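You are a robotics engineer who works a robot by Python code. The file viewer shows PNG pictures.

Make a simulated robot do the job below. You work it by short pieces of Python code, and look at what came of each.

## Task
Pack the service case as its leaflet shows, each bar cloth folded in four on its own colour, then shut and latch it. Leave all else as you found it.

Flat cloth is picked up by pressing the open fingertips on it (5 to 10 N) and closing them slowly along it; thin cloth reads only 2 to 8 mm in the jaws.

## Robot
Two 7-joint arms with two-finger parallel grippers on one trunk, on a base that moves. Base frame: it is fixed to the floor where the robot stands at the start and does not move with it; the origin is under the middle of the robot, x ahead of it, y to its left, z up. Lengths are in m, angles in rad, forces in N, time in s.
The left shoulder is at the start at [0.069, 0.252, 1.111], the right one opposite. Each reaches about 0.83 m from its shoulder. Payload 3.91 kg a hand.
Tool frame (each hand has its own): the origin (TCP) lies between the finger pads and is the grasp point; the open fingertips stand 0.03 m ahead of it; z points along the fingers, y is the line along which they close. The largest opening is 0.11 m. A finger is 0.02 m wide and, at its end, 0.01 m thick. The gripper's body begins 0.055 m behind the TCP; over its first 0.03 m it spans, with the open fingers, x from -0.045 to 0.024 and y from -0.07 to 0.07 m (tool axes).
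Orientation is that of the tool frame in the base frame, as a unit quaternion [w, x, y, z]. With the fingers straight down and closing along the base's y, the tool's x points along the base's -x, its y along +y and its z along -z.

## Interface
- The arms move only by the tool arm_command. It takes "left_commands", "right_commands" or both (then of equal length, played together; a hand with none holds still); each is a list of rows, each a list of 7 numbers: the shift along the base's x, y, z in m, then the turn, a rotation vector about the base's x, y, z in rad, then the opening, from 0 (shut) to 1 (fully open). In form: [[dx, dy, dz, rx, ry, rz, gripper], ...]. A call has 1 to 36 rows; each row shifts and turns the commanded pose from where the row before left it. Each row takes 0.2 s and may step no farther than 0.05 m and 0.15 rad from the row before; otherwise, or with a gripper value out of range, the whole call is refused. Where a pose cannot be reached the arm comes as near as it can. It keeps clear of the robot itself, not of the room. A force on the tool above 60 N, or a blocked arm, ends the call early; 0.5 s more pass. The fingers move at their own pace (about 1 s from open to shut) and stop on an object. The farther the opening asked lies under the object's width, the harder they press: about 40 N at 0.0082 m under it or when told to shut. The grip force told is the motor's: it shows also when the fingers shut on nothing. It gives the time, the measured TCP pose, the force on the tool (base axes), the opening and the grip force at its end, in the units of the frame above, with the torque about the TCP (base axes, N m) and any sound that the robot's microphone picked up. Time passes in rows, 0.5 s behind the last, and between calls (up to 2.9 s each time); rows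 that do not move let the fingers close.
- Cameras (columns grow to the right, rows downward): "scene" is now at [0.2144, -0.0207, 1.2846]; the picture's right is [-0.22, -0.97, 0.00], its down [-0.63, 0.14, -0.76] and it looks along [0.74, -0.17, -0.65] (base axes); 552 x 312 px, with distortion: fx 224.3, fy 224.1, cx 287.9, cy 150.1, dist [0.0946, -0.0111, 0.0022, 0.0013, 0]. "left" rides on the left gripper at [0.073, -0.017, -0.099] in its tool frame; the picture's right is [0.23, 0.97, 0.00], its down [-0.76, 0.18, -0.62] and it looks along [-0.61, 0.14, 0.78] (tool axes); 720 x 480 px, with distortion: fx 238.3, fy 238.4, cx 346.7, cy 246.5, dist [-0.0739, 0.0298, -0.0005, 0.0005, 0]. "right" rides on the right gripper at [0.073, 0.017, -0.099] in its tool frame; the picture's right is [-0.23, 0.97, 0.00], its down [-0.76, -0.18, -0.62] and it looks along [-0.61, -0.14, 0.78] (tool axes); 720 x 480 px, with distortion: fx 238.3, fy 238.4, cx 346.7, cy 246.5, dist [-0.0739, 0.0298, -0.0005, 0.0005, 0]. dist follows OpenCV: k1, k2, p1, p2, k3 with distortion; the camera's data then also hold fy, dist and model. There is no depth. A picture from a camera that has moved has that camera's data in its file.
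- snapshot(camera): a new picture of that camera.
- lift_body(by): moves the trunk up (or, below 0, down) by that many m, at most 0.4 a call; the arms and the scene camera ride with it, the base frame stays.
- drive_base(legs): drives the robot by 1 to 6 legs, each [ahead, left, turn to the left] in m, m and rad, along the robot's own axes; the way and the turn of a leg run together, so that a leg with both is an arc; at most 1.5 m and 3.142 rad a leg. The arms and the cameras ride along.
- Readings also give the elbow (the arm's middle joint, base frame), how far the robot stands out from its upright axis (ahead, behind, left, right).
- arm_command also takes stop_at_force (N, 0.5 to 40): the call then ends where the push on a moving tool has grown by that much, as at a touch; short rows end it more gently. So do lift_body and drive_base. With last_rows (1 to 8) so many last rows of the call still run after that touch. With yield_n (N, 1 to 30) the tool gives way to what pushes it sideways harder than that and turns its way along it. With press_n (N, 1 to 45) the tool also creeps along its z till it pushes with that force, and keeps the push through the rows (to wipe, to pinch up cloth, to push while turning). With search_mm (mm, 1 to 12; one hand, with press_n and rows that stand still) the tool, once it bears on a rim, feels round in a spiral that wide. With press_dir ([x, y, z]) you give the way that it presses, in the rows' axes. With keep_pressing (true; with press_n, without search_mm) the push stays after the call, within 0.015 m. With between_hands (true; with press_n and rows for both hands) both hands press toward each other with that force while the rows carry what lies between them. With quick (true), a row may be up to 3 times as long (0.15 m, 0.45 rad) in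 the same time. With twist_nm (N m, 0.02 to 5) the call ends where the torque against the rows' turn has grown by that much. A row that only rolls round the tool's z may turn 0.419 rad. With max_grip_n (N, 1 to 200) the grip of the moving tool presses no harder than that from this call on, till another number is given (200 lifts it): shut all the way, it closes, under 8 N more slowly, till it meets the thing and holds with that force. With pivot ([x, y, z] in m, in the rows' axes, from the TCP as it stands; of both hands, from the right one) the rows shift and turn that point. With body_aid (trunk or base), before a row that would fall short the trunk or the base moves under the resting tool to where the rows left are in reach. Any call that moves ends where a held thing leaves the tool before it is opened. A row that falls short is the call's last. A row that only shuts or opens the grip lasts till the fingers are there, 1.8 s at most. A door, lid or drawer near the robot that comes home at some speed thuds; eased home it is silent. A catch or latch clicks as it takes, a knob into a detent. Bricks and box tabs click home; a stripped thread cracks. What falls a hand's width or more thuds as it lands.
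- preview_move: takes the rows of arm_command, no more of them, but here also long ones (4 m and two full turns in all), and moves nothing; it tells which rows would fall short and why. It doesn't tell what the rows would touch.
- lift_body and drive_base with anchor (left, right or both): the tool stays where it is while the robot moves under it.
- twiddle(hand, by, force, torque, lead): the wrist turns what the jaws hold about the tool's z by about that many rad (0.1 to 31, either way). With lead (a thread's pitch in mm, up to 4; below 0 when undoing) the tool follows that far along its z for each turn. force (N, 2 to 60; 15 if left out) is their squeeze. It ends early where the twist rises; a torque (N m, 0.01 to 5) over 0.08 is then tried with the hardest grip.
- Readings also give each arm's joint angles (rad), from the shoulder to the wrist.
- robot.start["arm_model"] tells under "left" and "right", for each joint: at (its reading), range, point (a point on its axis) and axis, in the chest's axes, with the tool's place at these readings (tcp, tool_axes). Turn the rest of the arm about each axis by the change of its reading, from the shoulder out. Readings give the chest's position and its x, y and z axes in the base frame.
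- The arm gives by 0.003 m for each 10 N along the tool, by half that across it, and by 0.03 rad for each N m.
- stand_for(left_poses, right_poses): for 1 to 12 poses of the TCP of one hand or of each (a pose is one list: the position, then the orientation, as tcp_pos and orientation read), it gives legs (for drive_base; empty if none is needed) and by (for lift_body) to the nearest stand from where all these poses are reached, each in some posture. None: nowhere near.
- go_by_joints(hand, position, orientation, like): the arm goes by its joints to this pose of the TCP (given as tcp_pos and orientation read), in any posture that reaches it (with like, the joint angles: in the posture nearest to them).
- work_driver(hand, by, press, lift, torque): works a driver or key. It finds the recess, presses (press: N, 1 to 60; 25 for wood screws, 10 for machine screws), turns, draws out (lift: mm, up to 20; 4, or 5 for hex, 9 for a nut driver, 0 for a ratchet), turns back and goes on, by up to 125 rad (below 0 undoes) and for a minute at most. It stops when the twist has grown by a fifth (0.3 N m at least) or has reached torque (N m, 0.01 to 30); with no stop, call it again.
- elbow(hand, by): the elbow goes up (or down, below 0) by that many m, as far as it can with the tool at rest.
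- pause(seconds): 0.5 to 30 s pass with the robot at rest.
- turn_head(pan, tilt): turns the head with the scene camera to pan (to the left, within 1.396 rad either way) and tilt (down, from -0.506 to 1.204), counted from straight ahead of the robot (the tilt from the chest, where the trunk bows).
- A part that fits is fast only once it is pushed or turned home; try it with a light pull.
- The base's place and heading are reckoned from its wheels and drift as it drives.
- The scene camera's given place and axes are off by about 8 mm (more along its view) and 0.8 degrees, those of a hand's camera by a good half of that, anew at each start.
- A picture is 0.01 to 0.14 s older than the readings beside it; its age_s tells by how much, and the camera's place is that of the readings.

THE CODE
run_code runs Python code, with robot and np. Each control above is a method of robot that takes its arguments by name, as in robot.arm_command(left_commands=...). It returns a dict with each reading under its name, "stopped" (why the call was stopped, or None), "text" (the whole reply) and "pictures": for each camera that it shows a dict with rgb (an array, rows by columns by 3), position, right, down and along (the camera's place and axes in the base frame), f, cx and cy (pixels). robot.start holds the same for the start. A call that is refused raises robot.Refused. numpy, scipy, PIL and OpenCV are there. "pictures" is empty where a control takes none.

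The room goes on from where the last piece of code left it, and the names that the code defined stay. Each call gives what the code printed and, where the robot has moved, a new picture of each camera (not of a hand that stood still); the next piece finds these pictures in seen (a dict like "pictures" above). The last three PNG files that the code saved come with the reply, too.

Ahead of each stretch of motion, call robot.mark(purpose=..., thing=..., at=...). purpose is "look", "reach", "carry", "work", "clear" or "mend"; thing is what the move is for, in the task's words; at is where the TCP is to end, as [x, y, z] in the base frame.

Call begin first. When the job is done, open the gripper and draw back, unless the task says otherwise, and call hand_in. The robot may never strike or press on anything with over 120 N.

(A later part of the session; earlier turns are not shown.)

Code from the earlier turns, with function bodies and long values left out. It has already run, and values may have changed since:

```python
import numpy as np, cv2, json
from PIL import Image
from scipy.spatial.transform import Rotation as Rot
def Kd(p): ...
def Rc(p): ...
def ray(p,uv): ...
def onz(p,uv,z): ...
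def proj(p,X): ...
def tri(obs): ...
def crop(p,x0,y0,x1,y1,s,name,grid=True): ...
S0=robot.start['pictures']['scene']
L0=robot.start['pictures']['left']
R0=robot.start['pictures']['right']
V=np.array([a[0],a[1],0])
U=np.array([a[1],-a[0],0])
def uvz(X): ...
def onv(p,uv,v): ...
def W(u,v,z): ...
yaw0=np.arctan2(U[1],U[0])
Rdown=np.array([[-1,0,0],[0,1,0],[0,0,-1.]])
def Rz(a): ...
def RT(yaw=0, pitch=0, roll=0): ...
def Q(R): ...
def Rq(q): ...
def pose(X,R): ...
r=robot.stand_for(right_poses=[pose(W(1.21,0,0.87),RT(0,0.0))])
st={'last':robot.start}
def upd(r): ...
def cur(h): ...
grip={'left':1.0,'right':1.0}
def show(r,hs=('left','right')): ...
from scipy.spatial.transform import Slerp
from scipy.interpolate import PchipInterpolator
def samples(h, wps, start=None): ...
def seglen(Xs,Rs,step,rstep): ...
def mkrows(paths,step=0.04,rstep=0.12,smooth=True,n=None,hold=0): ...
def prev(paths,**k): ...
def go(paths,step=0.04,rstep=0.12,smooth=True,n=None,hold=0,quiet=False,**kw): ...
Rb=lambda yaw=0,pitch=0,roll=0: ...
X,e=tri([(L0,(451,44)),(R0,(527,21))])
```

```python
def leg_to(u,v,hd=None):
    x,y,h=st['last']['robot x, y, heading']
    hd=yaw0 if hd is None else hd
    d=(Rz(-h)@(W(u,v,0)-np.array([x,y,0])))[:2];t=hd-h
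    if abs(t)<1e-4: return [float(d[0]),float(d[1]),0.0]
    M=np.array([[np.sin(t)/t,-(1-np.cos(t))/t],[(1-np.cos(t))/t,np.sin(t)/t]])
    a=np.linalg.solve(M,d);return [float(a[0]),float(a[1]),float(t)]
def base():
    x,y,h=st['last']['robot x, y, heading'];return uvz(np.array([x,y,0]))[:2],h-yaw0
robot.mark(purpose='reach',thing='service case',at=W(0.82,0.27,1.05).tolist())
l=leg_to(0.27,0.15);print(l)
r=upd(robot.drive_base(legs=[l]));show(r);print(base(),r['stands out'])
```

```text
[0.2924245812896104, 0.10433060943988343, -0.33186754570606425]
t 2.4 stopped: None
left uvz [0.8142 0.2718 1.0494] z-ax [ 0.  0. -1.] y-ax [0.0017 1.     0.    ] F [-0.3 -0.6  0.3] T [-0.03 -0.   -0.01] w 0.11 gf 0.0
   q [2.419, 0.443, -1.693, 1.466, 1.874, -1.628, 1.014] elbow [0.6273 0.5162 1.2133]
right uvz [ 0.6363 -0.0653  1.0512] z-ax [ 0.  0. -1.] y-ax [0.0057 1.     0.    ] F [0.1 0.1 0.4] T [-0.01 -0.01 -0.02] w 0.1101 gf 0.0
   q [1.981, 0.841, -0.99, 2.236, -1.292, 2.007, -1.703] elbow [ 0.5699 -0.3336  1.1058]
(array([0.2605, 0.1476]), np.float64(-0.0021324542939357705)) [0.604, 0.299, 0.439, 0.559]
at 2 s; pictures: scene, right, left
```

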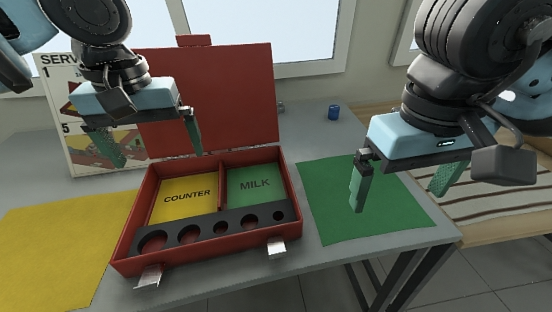

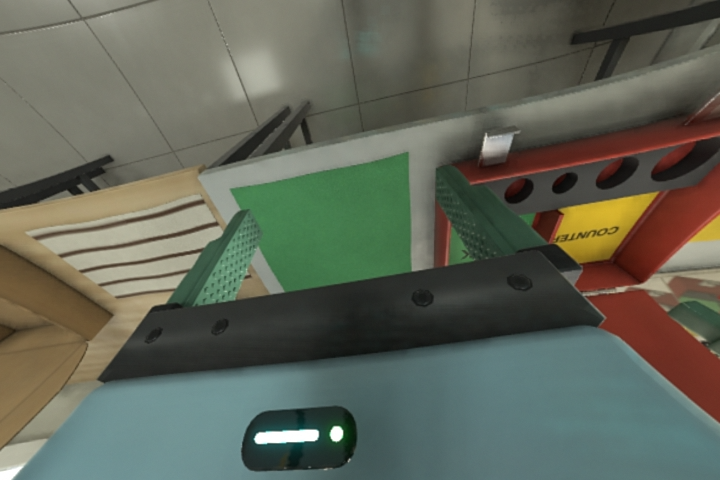

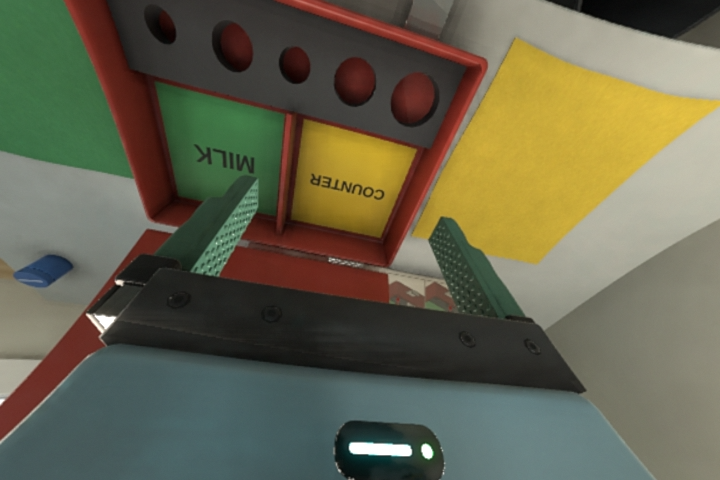

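```python
S1,L1,R1=seen['scene'],seen['left'],seen['right']
crop(S1,90,130,330,300,6,'a.png');crop(L1,60,0,520,290,3,'b.png');crop(R1,400,80,720,320,4,'c.png')
```

```text
at 2 s; pictures: a.png, b.png, c.png
```

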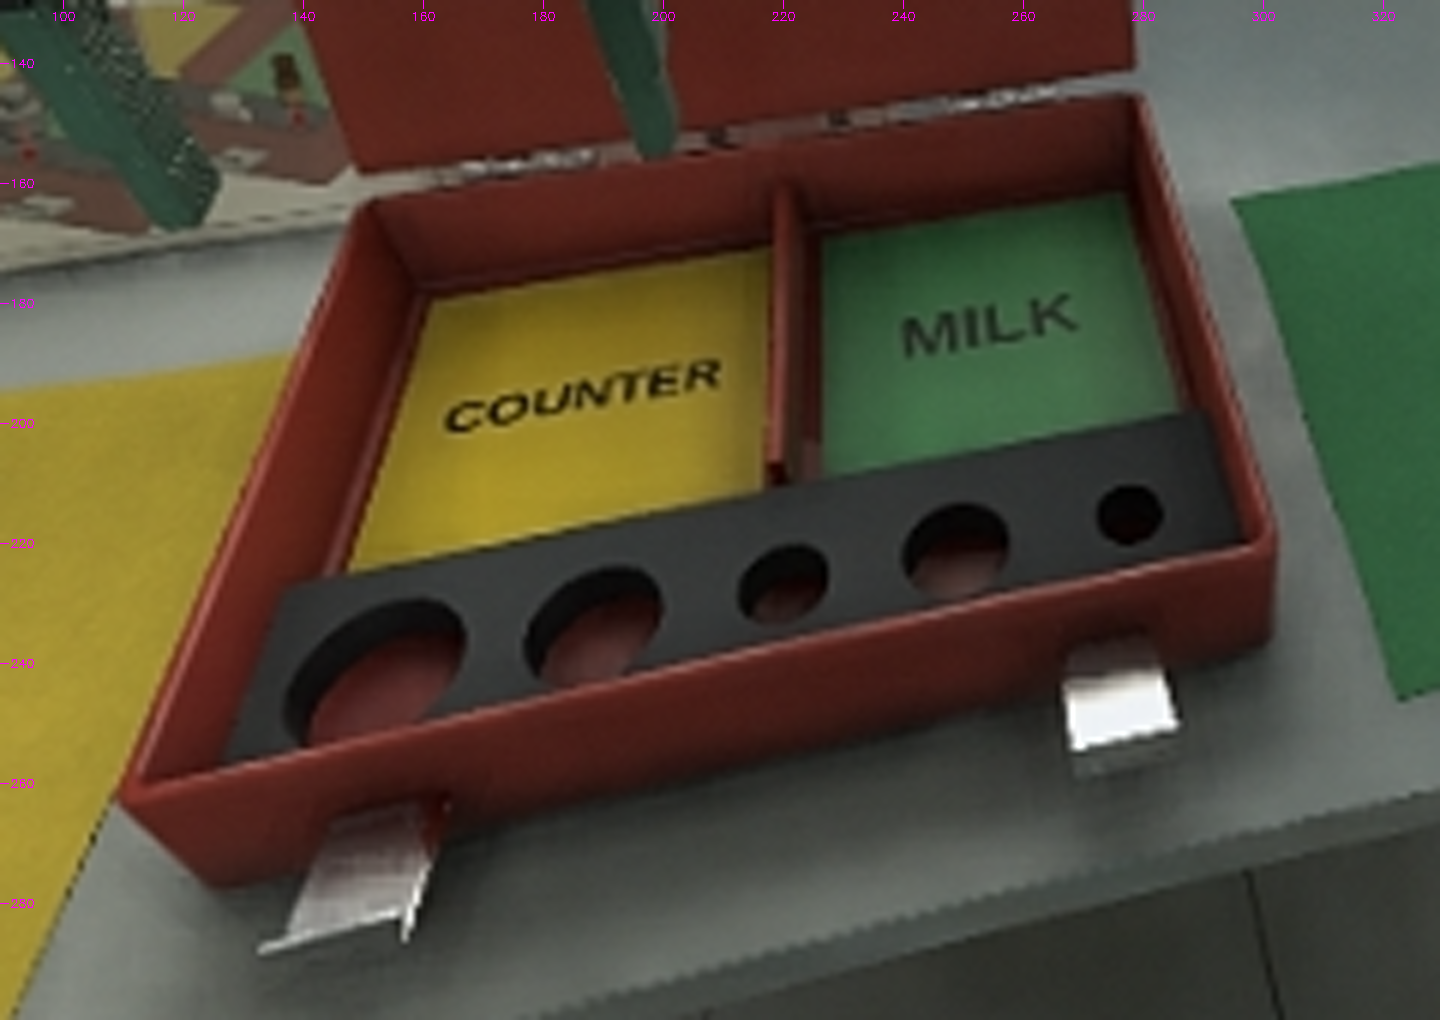

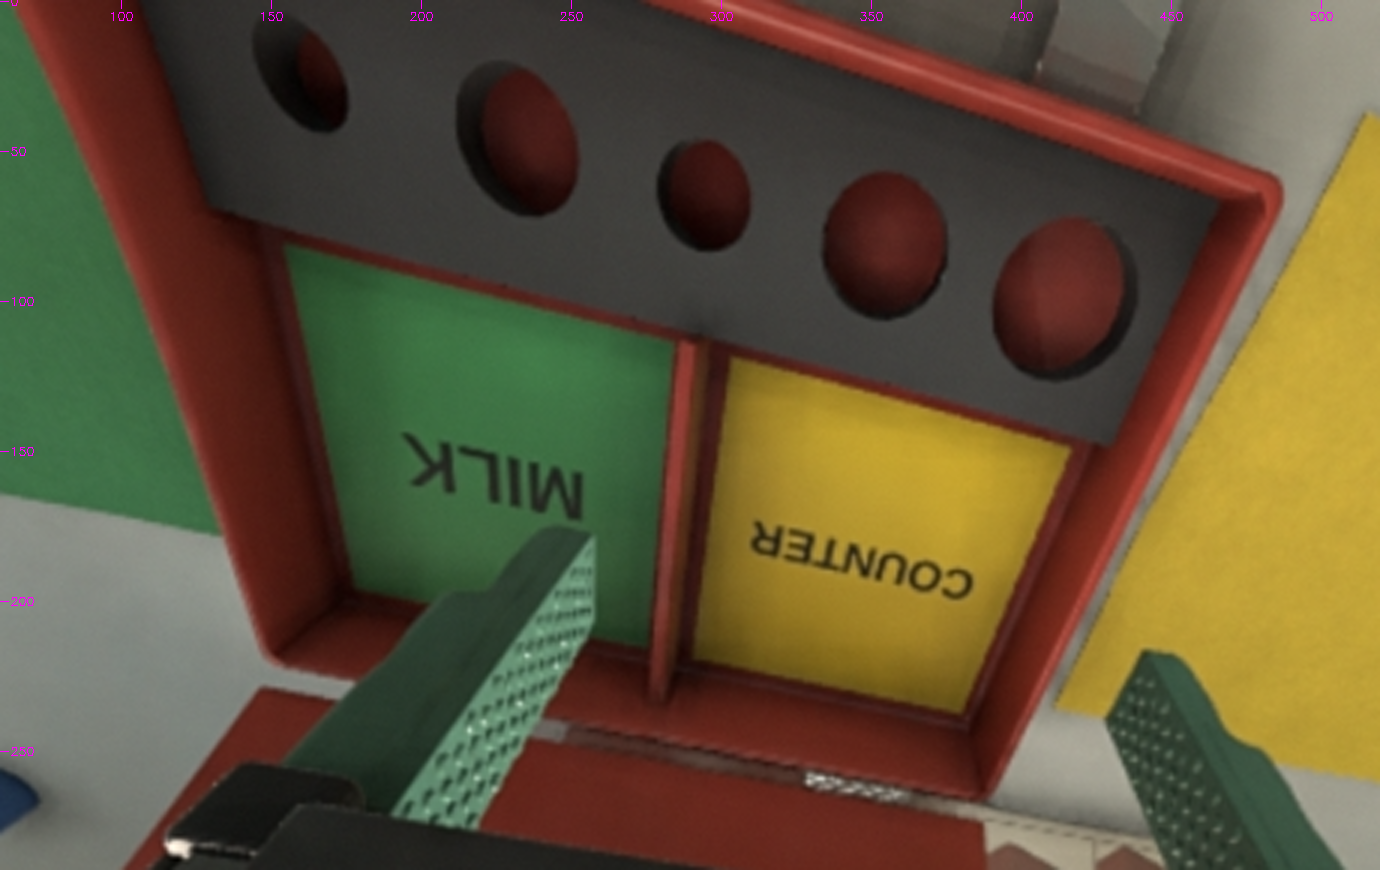

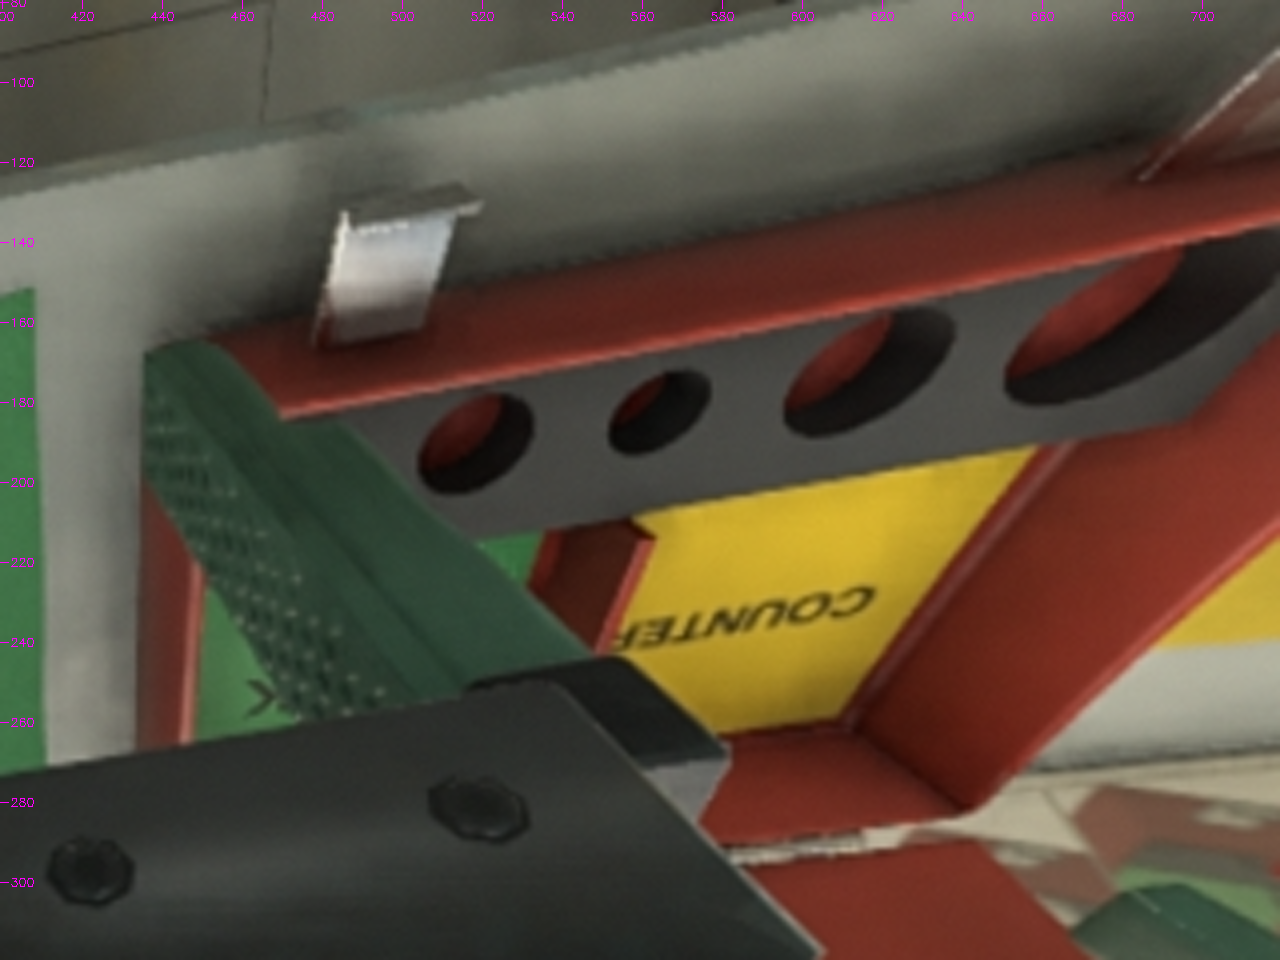

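```python
def T(n,obs):
    X,e=tri(obs);print(n,uvz(X),e);return X
T('h1',[(S1,(152,242.5)),(L1,(414.5,99))])
T('h2',[(S1,(188.3,234.3)),(L1,(354.3,81.3)),(R1,(616.5,172))])
T('h3',[(S1,(220,226.6)),(L1,(294,64.5)),(R1,(564,182))])
T('h4',[(S1,(248.7,221.5)),(L1,(231.8,45.7)),(R1,(518,190))])
T('h5',[(S1,(277.7,215)),(L1,(159.5,24.5))])
T('foam BL',[(S1,(136.7,227.5)),(L1,(429.5,147.5)),(R1,(696,183.5))])
T('rim FL',[(S1,(109,263)),(L1,(486,59))])
T('rim BL',[(S1,(149.5,163)),(L1,(389,266)),(R1,(642,282))])
T('rim BR',[(S1,(279.5,145)),(L1,(150,220.5))])
T('rim FR',[(S1,(302,219.5)),(R1,(468.5,183))])
T('yel bay BL',[(S1,(160.5,179)),(L1,(381,237)),(R1,(608,259))])
T('div front top',[(S1,(218.7,206.5)),(L1,(288.5,114)),(R1,(560,213))])
T('green NL',[(S1,(322,246)),(R1,(408,151.5))])
T('green NR',[(S1,(436.5,226)),(R1,(230,188))])
T('latchR tipL',[(S1,(285.5,250)),(R1,(485,134))])
T('lid BL',[(S1,(149,158)),(L1,(387.5,274)),(R1,(643,289.5))])
T('blue',[(S1,(333.5,112)),(L1,(44,271))])
```

```text
h1 [0.7552 0.3309 0.8604] [0.2, 0.3]
h2 [0.7539 0.2669 0.8569] [1.6, 1.3, 3.0]
h3 [0.7537 0.2056 0.8577] [2.2, 1.2, 3.5]
h4 [0.752  0.1466 0.8576] [2.1, 1.9, 3.2]
h5 [0.7521 0.0871 0.8661] [0.1, 0.2]
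foam BL [0.798  0.3699 0.8542] [1.5, 0.7, 2.9]
rim FL [0.7114 0.3684 0.8985] [0.1, 0.1]
rim BL [0.9673 0.3746 0.8807] [0.5, 1.7, 2.1]
rim BR [0.9537 0.042  0.8921] [0.4, 1.0]
rim FR [0.6934 0.0509 0.9186] [2.5, 4.1]
yel bay BL [0.9561 0.3636 0.8286] [0.8, 0.3, 1.0]
div front top [0.797  0.2067 0.8679] [1.9, 1.8, 3.3]
green NL [0.6793 0.0077 0.8296] [3.1, 4.3]
green NR [ 0.6629 -0.2319  0.8531] [3.9, 4.8]
latchR tipL [0.6651 0.0865 0.8729] [4.5, 6.6]
lid BL [0.9779 0.3748 0.8882] [0.4, 1.4, 1.8]
blue [ 1.1316 -0.1914  0.8626] [0.5, 1.2]
at 2 s; pictures: none, as the robot has not moved
```

```python
crop(S1,20,20,300,190,5,'a.png');crop(S0,170,0,330,70,8,'b.png');crop(S1,260,70,420,170,8,'c.png')
```

```text
at 2 s; pictures: a.png, b.png, c.png
```

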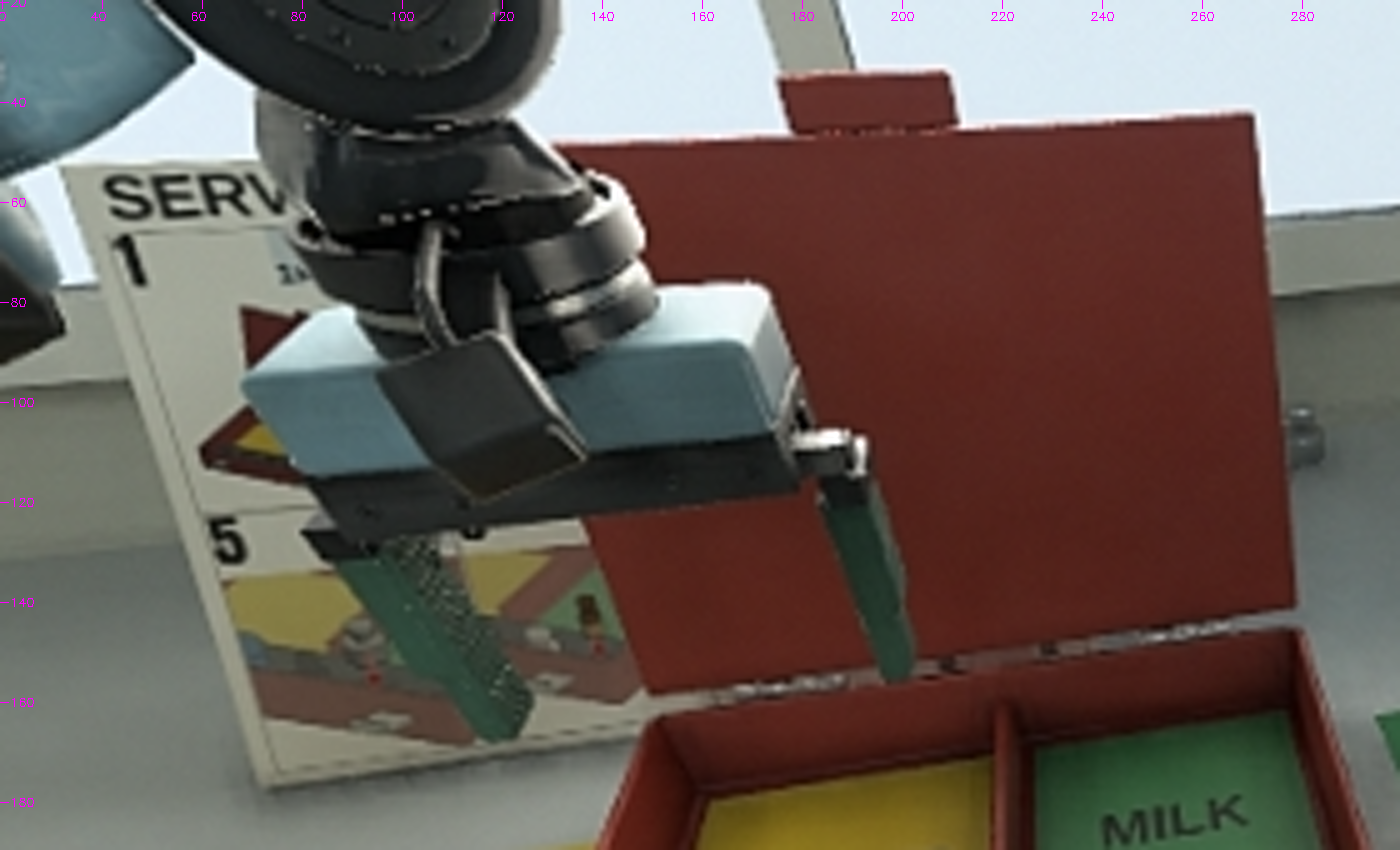

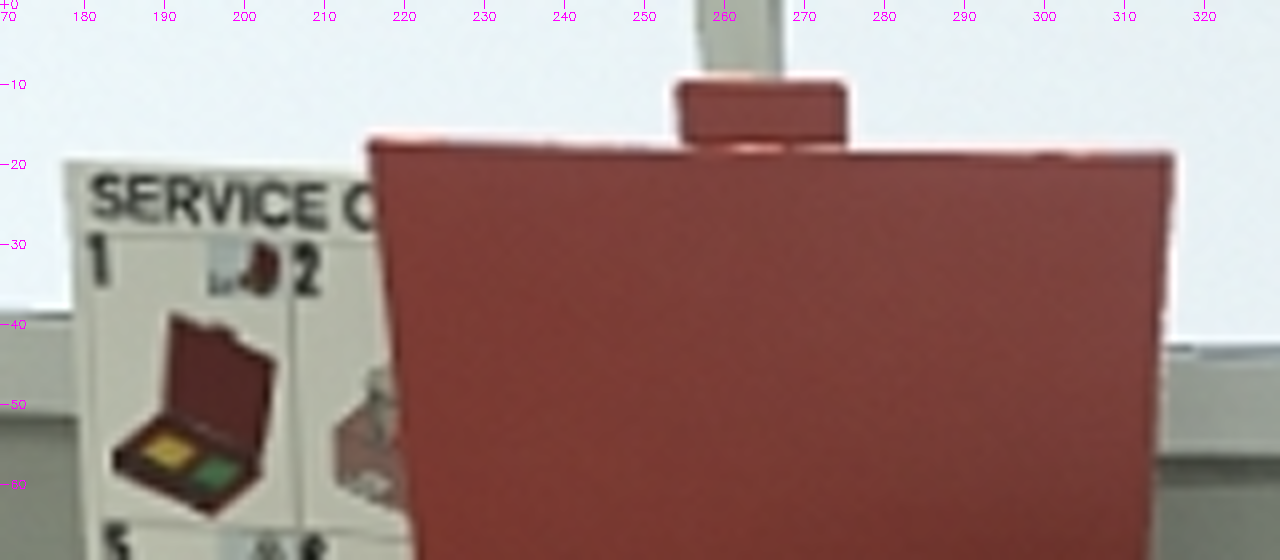

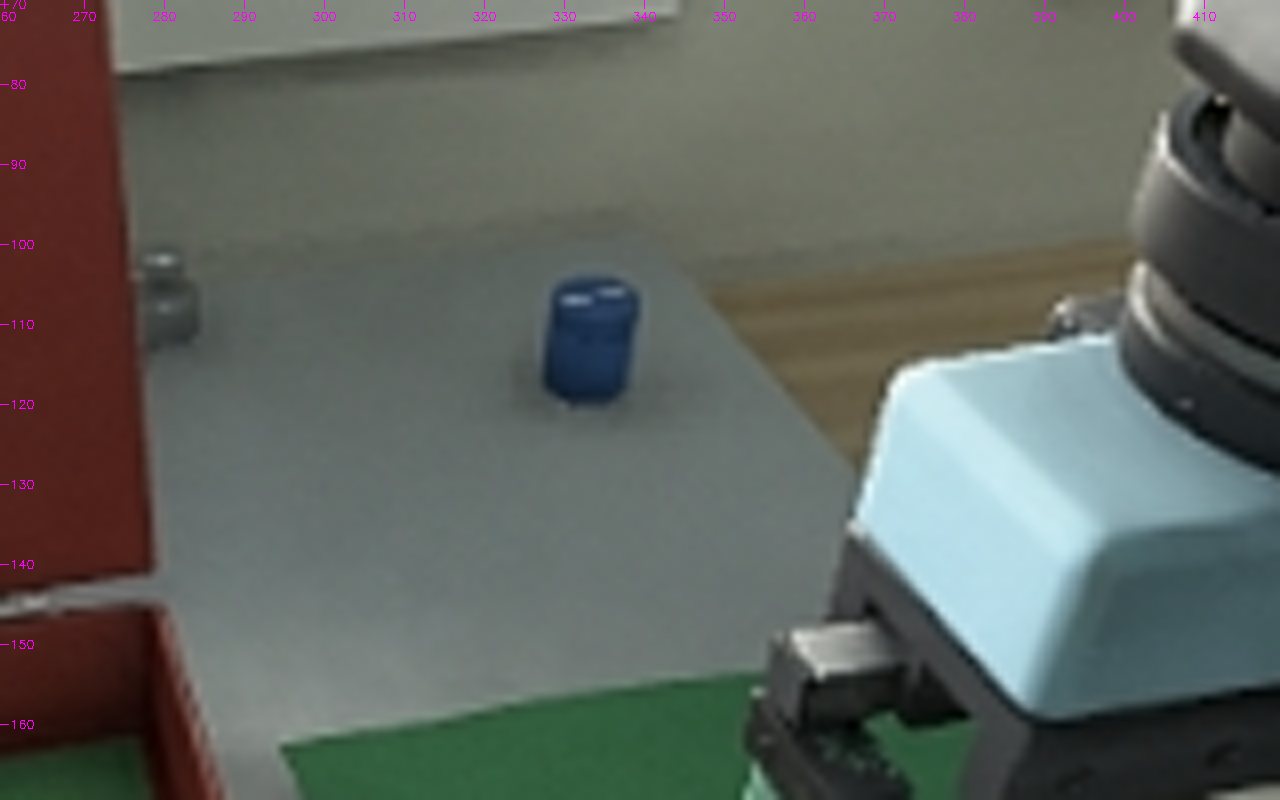

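```python
T('lid TR',[(S0,(316,18.5)),(S1,(270,42))])
T('tab TL',[(S0,(254,9.3)),(S1,(175,34))])
T('tab TR',[(S0,(275.3,9.7)),(S1,(209,33.5))])
T('leaf TL',[(S0,(177.5,19.5)),(S1,(31.5,52.5))])
T('leaf BL',[(S0,(181.5,101)),(S1,(73,177))])
T('leaf mid L',[(S0,(181.7,65)),(S1,(60,122))])
T('steel',[(S0,(324,82)),(S1,(280,109))])
T('blue',[(S0,(367.5,89)),(S1,(333.5,112))])
T('green FL',[(S0,(319.5,117.5)),(S1,(294.5,162.5))])
T('green NL',[(S0,(317.5,163)),(S1,(322,246))])
T('lid BR',[(S0,(310.5,98)),(S1,(278.7,141))])
T('rim BR',[(S0,(310,101)),(S1,(279.5,145))])
T('rim FR',[(S0,(306.7,140.7)),(S1,(302,219.5))])
T('rim FL',[(S0,(200,133.5)),(S1,(109,263))])
```

```text
lid TR [1.0071 0.0477 1.138 ] [1.0, 1.2]
tab TL [1.0415 0.2427 1.1521] [1.3, 1.9]
tab TR [1.0188 0.1726 1.1565] [1.1, 1.5]
leaf TL [1.2319 0.6127 1.0726] [0.1, 0.1]
leaf BL [1.048  0.6002 0.8053] [0.2, 0.4]
leaf mid L [1.1416 0.6036 0.9241] [0.2, 0.4]
steel [ 1.2101 -0.0099  0.8526] [0.1, 0.1]
blue [ 1.1149 -0.183   0.8705] [0.3, 0.3]
green FL [0.9225 0.0077 0.8433] [0.5, 0.6]
green NL [0.6776 0.0139 0.8448] [0.5, 0.7]
lid BR [0.9553 0.0454 0.9024] [0.5, 0.7]
rim BR [0.9441 0.046  0.8968] [0.7, 0.9]
rim FR [0.7106 0.048  0.8968] [0.7, 1.0]
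rim FL [0.7127 0.3645 0.8961] [1.9, 4.2]
at 2 s; pictures: none, as the robot has not moved
```

```python
from scipy.optimize import least_squares
AM=robot.start['arm_model']
def fk(h,q,chest=None):
    m=AM[h];R=np.eye(3);t=np.zeros(3);P=[]
    for i in range(7):
        p=np.array(m['point'][i]);a=np.array(m['axis'][i]);a=a/np.linalg.norm(a)
        P.append(R@p+t)
        Ri=Rot.from_rotvec(a*(q[i]-m['at'][i])).as_matrix()
        t=R@(p-Ri@p)+t;R=R@Ri
    X=R@np.array(m['tcp'])+t;Rt=R@np.array(m['tool_axes']).T
    cp,ca=chest if chest else (np.array(st['last']['chest position']),np.array(st['last']['chest axes']).T)
    return ca@X+cp,ca@Rt,[ca@p+cp for p in P]
def chest_at(u,v,dh=0,dz=0):
    Rr=Rz(yaw0+dh);return W(u,v,0)+Rr@np.array([0.0515,0,1.1202+dz]),Rr@np.array(robot.start['chest axes']).T
def ik(h,X,R,q0=None,chest=None):
    q0=np.array(q0 if q0 is not None else st['last'][h+'_joint angles']);rg=np.array(AM[h]['range'])
    def f(q):
        x,r,_=fk(h,q,chest);return np.r_[(x-X)*100,Rot.from_matrix(r@R.T).as_rotvec()*20,(q-q0)*0.02]
    s=least_squares(f,np.clip(q0,rg[:,0]+1e-3,rg[:,1]-1e-3),bounds=(rg[:,0],rg[:,1]))
    return s.x,np.linalg.norm(s.fun[:3])/100,np.linalg.norm(s.fun[3:6])/20
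for h in('left','right'):
    x,r_,P=fk(h,st['last'][h+'_joint angles']);print(x,cur(h)[0],P[3],st['last'][h+'_elbow'],np.linalg.norm(P[5]-P[1]),np.linalg.norm(P[5]-x),np.linalg.norm(P[3]-P[1]),np.linalg.norm(P[5]-P[3]))
MNT={}
for h,p in(('left',L0),('right',R0)):
    X=np.array(robot.start[h+'_tcp_pos']);R=Rq(robot.start[h+'_orientation'])
    MNT[h]=(R.T@(p['position']-X),R.T@Rc(p));print(MNT[h])
def camfor(h,X,R):
    p=dict(L0);o,M=MNT[h];C=R@M
    p.update(position=X+R@o,right=C[:,0],down=C[:,1],along=C[:,2]);return p
def simview(h,X,R,name):
    p=camfor(h,X,R);im=(L0 if h=='left' else R0)['rgb'].copy()//2
    def poly(Ps,col,fill=False):
        Ps=np.array([W(*q) for q in Ps]);D=np.concatenate([np.linspace(Ps[i],Ps[(i+1)%len(Ps)],12) for i in range(len(Ps))])
        uv=np.clip(proj(p,D),-2000,2000).astype(np.int32)
        cv2.fillPoly(im,[uv],col) if fill else cv2.polylines(im,[uv],True,col,1)
    lp=lambda s,t:(0.995+0.145*t,0.565-0.4*s,0.84+0.25*t)
    for i in range(4):
        for t0,t1 in((0.02,0.46),(0.46,0.9)): poly([lp(i/4,t0),lp((i+1)/4,t0),lp((i+1)/4,t1),lp(i/4,t1)],(255,255,255))
    poly([(0.95,0.368,0.9),(0.95,0.046,0.9),(1.01,0.046,1.14),(1.01,0.368,1.14)],(200,0,0),True)
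    poly([(1.27,0.8,0.84),(1.27,-0.27,0.84),(1.0,-0.27,0.84),(1.0,0.8,0.84)],(0,255,0))
    print('cam',uvz(p['position']))
    return im
ims=[]
for X,R in[(W(1.08,0.39,1.19),RT(-np.pi/2,0,0.5)),(W(1.09,0.38,1.21),RT(-0.8,0,0.2)),(W(1.07,0.42,1.17),RT(-np.pi/2,0.2,0.4)),(W(1.1,0.38,1.21),RT(0,0,0.0))]:
    ims.append(simview('left',X,R,''));print(uvz(R[:,2]),ik('left',X,R,chest=chest_at(0.45,0.17)))
Image.fromarray(np.vstack([np.hstack(ims[:2]),np.hstack(ims[2:])])).save('a.png')
```

```text
[ 0.858  -0.008   1.0482] [ 0.8583 -0.0066  1.0494] [0.7615 0.2844 1.211 ] [0.7607, 0.2852, 1.2133] 0.5160549997546833 0.19001783347295978 0.3341144337270777 0.3086926360041758
[ 0.5806 -0.2693  1.0499] [ 0.5808 -0.2679  1.0512] [ 0.4314 -0.502   1.1028] [0.4311, -0.5002, 1.1058] 0.33478002196823264 0.1900178131184382 0.3341043988965311 0.30866545604143786
(array([ 0.0733, -0.0172, -0.0982]), array([[ 0.2272, -0.761 , -0.6076],
       [ 0.9739,  0.1782,  0.141 ],
       [ 0.0009, -0.6238,  0.7816]]))
(array([ 0.0742,  0.0163, -0.0987]), array([[-0.2254, -0.7601, -0.6095],
       [ 0.9743, -0.1767, -0.1401],
       [-0.0013, -0.6254,  0.7804]]))
cam [1.0179 0.4633 1.268 ]
[ 0.4794  0.     -0.8776] (array([ 2.6079,  0.5991, -1.6503,  1.3834,  1.6079, -1.515 , -0.7886]), np.float64(2.563032932861562e-07), np.float64(2.0772039022022386e-06))
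cam [1.0129 0.4073 1.3028]
[ 0.1425  0.1384 -0.9801] (array([ 2.6143,  0.2419, -1.7257,  0.7435,  1.747 , -1.8777, -0.3358]), np.float64(7.194115727155572e-07), np.float64(3.454770596702919e-06))
cam [1.016  0.5085 1.2375]
[ 0.3894 -0.183  -0.9027] (array([ 2.5024,  0.7236, -1.5302,  1.386 ,  1.7199, -1.512 , -0.8295]), np.float64(2.541699829113223e-07), np.float64(2.171088197948807e-06))
cam [1.0267 0.3628 1.3082]
[ 0.  0. -1.] (array([ 2.5454,  0.0254, -1.6183,  0.1877,  1.6964, -2.0054,  0.1795]), np.float64(0.004426258870330934), np.float64(0.01898452308573839))
at 2 s; pictures: a.png
```

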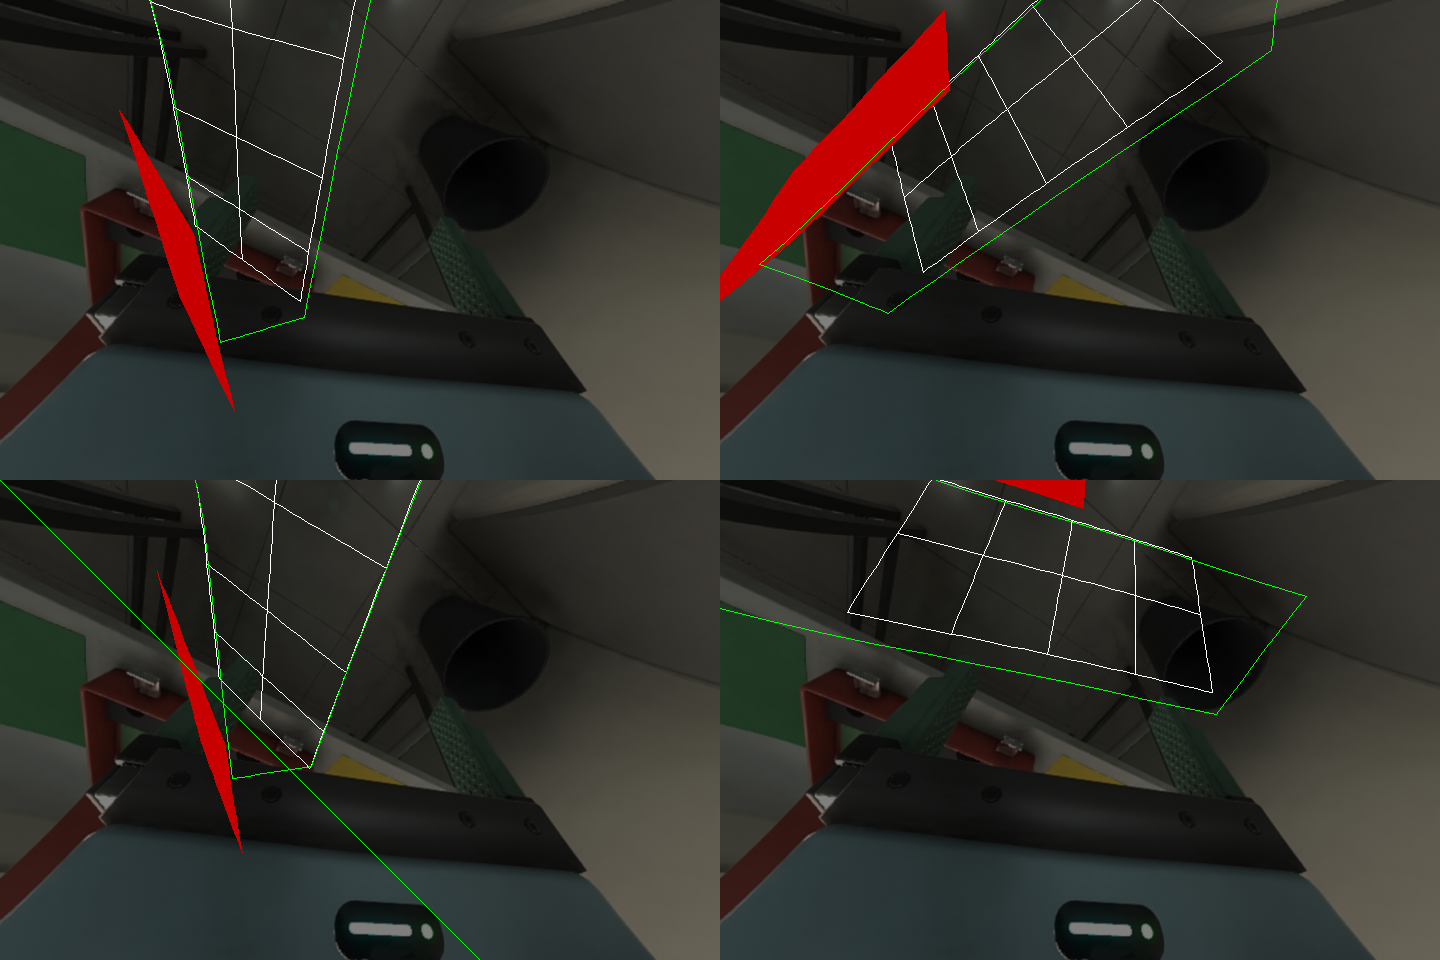

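```python
for u in (1.1,1.2,1.3,1.4,1.6):
    r=robot.stand_for(right_poses=[pose(W(u,0.0,0.9),RT(0,0.0))]);print(u,r['text'].replace('\n',' '))
r=robot.stand_for(left_poses=[pose(W(1.09,0.37,1.21),RT(-0.2,0.1))]);print(r['text'])
for bu in(0.42,0.45,0.48):
  for X,R in[(W(1.1,0.36,1.20),RT(-0.15,0.1,0.0))]:
    print(bu,ik('left',X,R,chest=chest_at(bu,0.15)))
Image.fromarray(simview('left',X,R,'')).save('a.png')
```

```text
1.1 legs: [[0.3, 0.0, 0.0]] by: 0.0
1.2 legs: [[0.3, 0.0, 0.0], [0.0, 0.0, 0.262]] by: 0.0
1.3 legs: [[0.3, 0.0, 0.0], [0.0, 0.0, 0.524]] by: 0.1
1.4 legs: None by: None
1.6 legs: None by: None
legs: [[0.3, 0.0, 0.0]]
by: 0.1
0.42 (array([ 2.5038,  0.0291, -1.4015,  0.1877,  1.47  , -1.8922,  0.0214]), np.float64(0.00707118170374123), np.float64(0.03198820665990197))
0.45 (array([ 2.5702,  0.2275, -1.6884,  0.608 ,  1.8307, -1.8644,  0.2498]), np.float64(8.323004586476826e-07), np.float64(3.881295841298175e-06))
0.48 (array([ 2.5932,  0.3673, -1.6532,  0.9046,  1.853 , -1.8561,  0.4156]), np.float64(3.3659404760081555e-07), np.float64(1.6630529027577644e-06))
cam [1.0156 0.3554 1.2904]
at 2 s; pictures: scene, a.png
```

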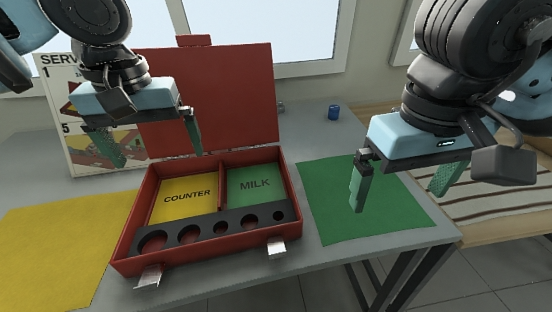

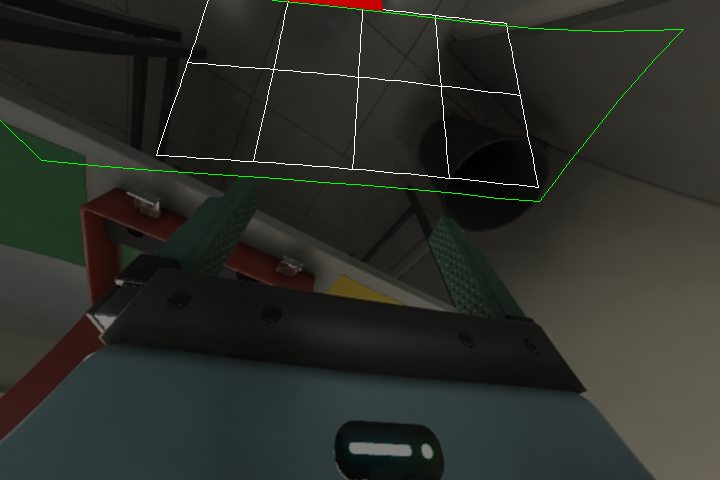

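```python
du=0.49-base()[0][0];dv=0.16-base()[0][1]
P={'left':[(W(1.09-du,0.35-dv,1.21),RT(-0.1,0.03))],'right':[(W(1.02-du,-0.10-dv,1.05),RT(0.45,0.45))]}
r=prev(P)
if 'every row' in r['text']:
    robot.mark(purpose='look',thing='leaflet',at=W(1.09,0.35,1.21).tolist())
    r=go(P)
    print(r['stands out'])
```

```text
rows 6
every row is in reach
t 4.1 stopped: None
left uvz [0.8618 0.3359 1.2109] z-ax [ 0.0312 -0.0085 -0.9995] y-ax [ 0.0994  0.995  -0.0053] F [ 0.5 -0.3  0. ] T [-0.04  0.03  0.01] w 0.11 gf 0.1
   q [2.597, 0.323, -1.609, 0.894, 1.88, -1.944, 0.525] elbow [0.6141 0.4786 1.2708]
right uvz [ 0.7887 -0.1123  1.0495] z-ax [ 0.3893  0.1912 -0.901 ] y-ax [-0.4413  0.8973 -0.0003] F [-0.6 -0.5  0.5] T [-0.02  0.   -0.01] w 0.1101 gf 0.0
   q [2.004, 1.004, -1.129, 1.974, -1.674, 1.541, -2.656] elbow [ 0.5293 -0.3654  1.1115]
  > left joints allow a turn about the tool's z of: [3.491, -2.618]
  > right joints allow a turn about the tool's z of: [5.585, -0.349]
[0.648, 0.3, 0.397, 0.594]
at 4 s; pictures: scene, right, left
```

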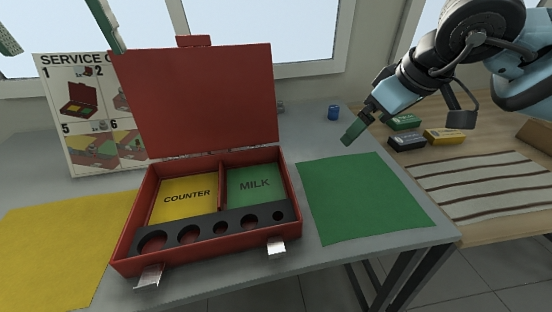

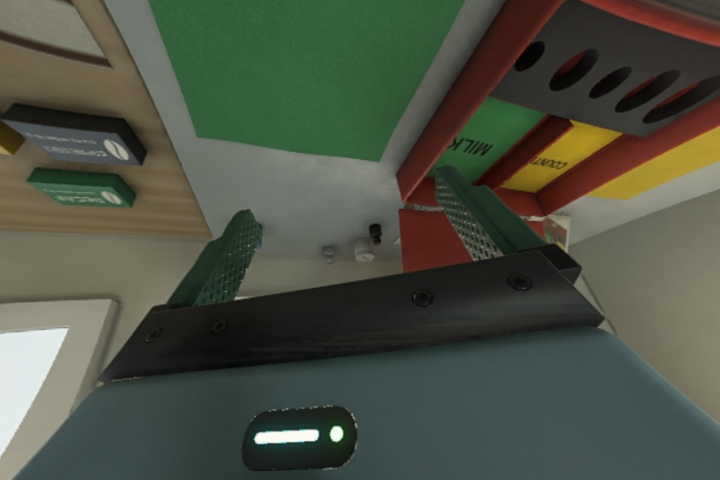

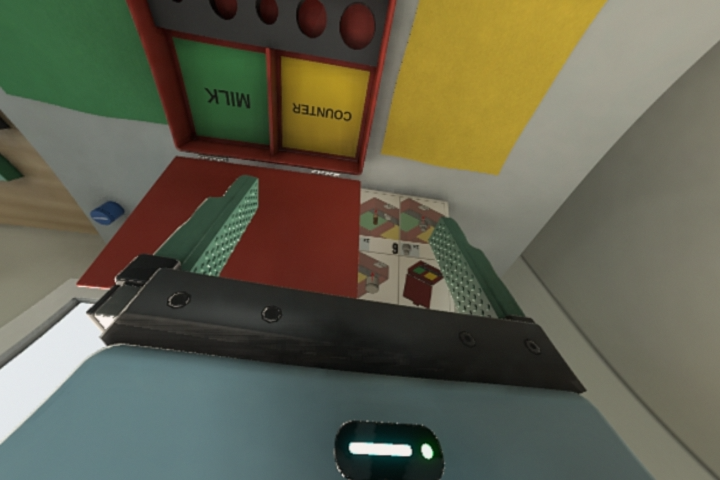

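```python
S2,L2,R2=seen['scene'],seen['left'],seen['right']
X=T('lid TR',[(S2,(270,42)),(L2,(76.5,286)),(S0,(316,18.5))])
print(uvz(tri([(S2,(270,42)),(L2,(76.5,286))])[0]))
if X[2]<1.155:
    l=leg_to(0.49,0.16);print(l)
    r=upd(robot.drive_base(legs=[l]));show(r);print(base(),r['stands out'])
```

```text
lid TR [1.0247 0.0453 1.1369] [0.9, 6.3, 2.1]
[1.0274 0.0422 1.1379]
[0.22918277954862937, 0.012499695842140272, 0.0021324542939357705]
t 6.2 stopped: None
left uvz [1.089  0.3479 1.2111] z-ax [ 0.029  -0.0067 -0.9996] y-ax [ 0.0954  0.9954 -0.0039] F [-0.5  0.2 -0.5] T [ 0.01 -0.01  0.02] w 0.11 gf 0.1
   q [2.597, 0.319, -1.611, 0.888, 1.878, -1.946, 0.524] elbow [0.8382 0.4913 1.2717]
right uvz [ 1.0167 -0.0978  1.0494] z-ax [ 0.3901  0.1894 -0.9011] y-ax [-0.4409  0.8975 -0.0022] F [0.2 0.1 0. ] T [-0.02 -0.02 -0.03] w 0.1101 gf 0.0
   q [2.004, 1.002, -1.131, 1.976, -1.676, 1.543, -2.651] elbow [ 0.7563 -0.3542  1.1083]
(array([0.4871, 0.1584]), np.float64(-0.004132454293935772)) [0.649, 0.299, 0.396, 0.593]
at 6 s; pictures: scene, right, left
```

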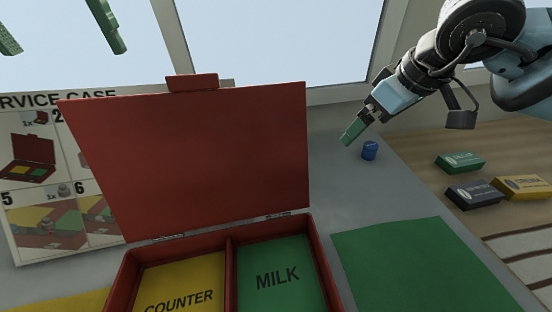

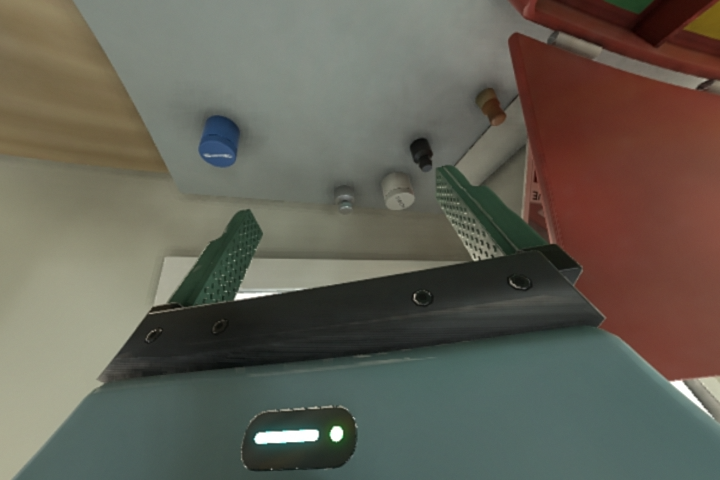

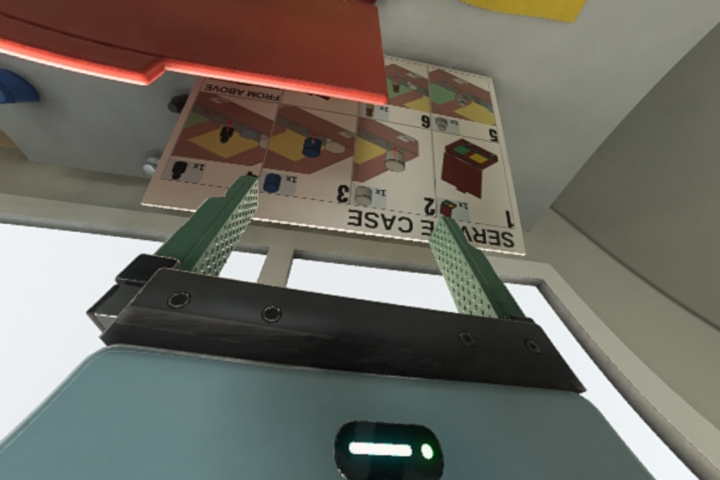

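```python
S3,L3,R3=seen['scene'],seen['left'],seen['right']
def avg(cam,n=6):
    ps=[robot.snapshot(camera=cam)['pictures'][cam] for _ in range(n)]
    p=dict(ps[0]);p['rgb']=np.mean([q['rgb'] for q in ps],axis=0).round().astype(np.uint8);return p
L3=avg('left');R3=avg('right')
im=L3['rgb'][40:260,130:540][::-1,::-1]
im=(255*(im/255.)**0.75).astype(np.uint8)
Image.fromarray(im).resize((410*4,220*4),Image.LANCZOS).save('a.png')
im=R3['rgb'][70:230,180:550][::-1,::-1]
Image.fromarray(im).resize((370*4,160*4),Image.LANCZOS).save('b.png')
crop(S3,0,80,140,270,6,'c.png')
```

```text
at 6 s; pictures: a.png, b.png, c.png
```

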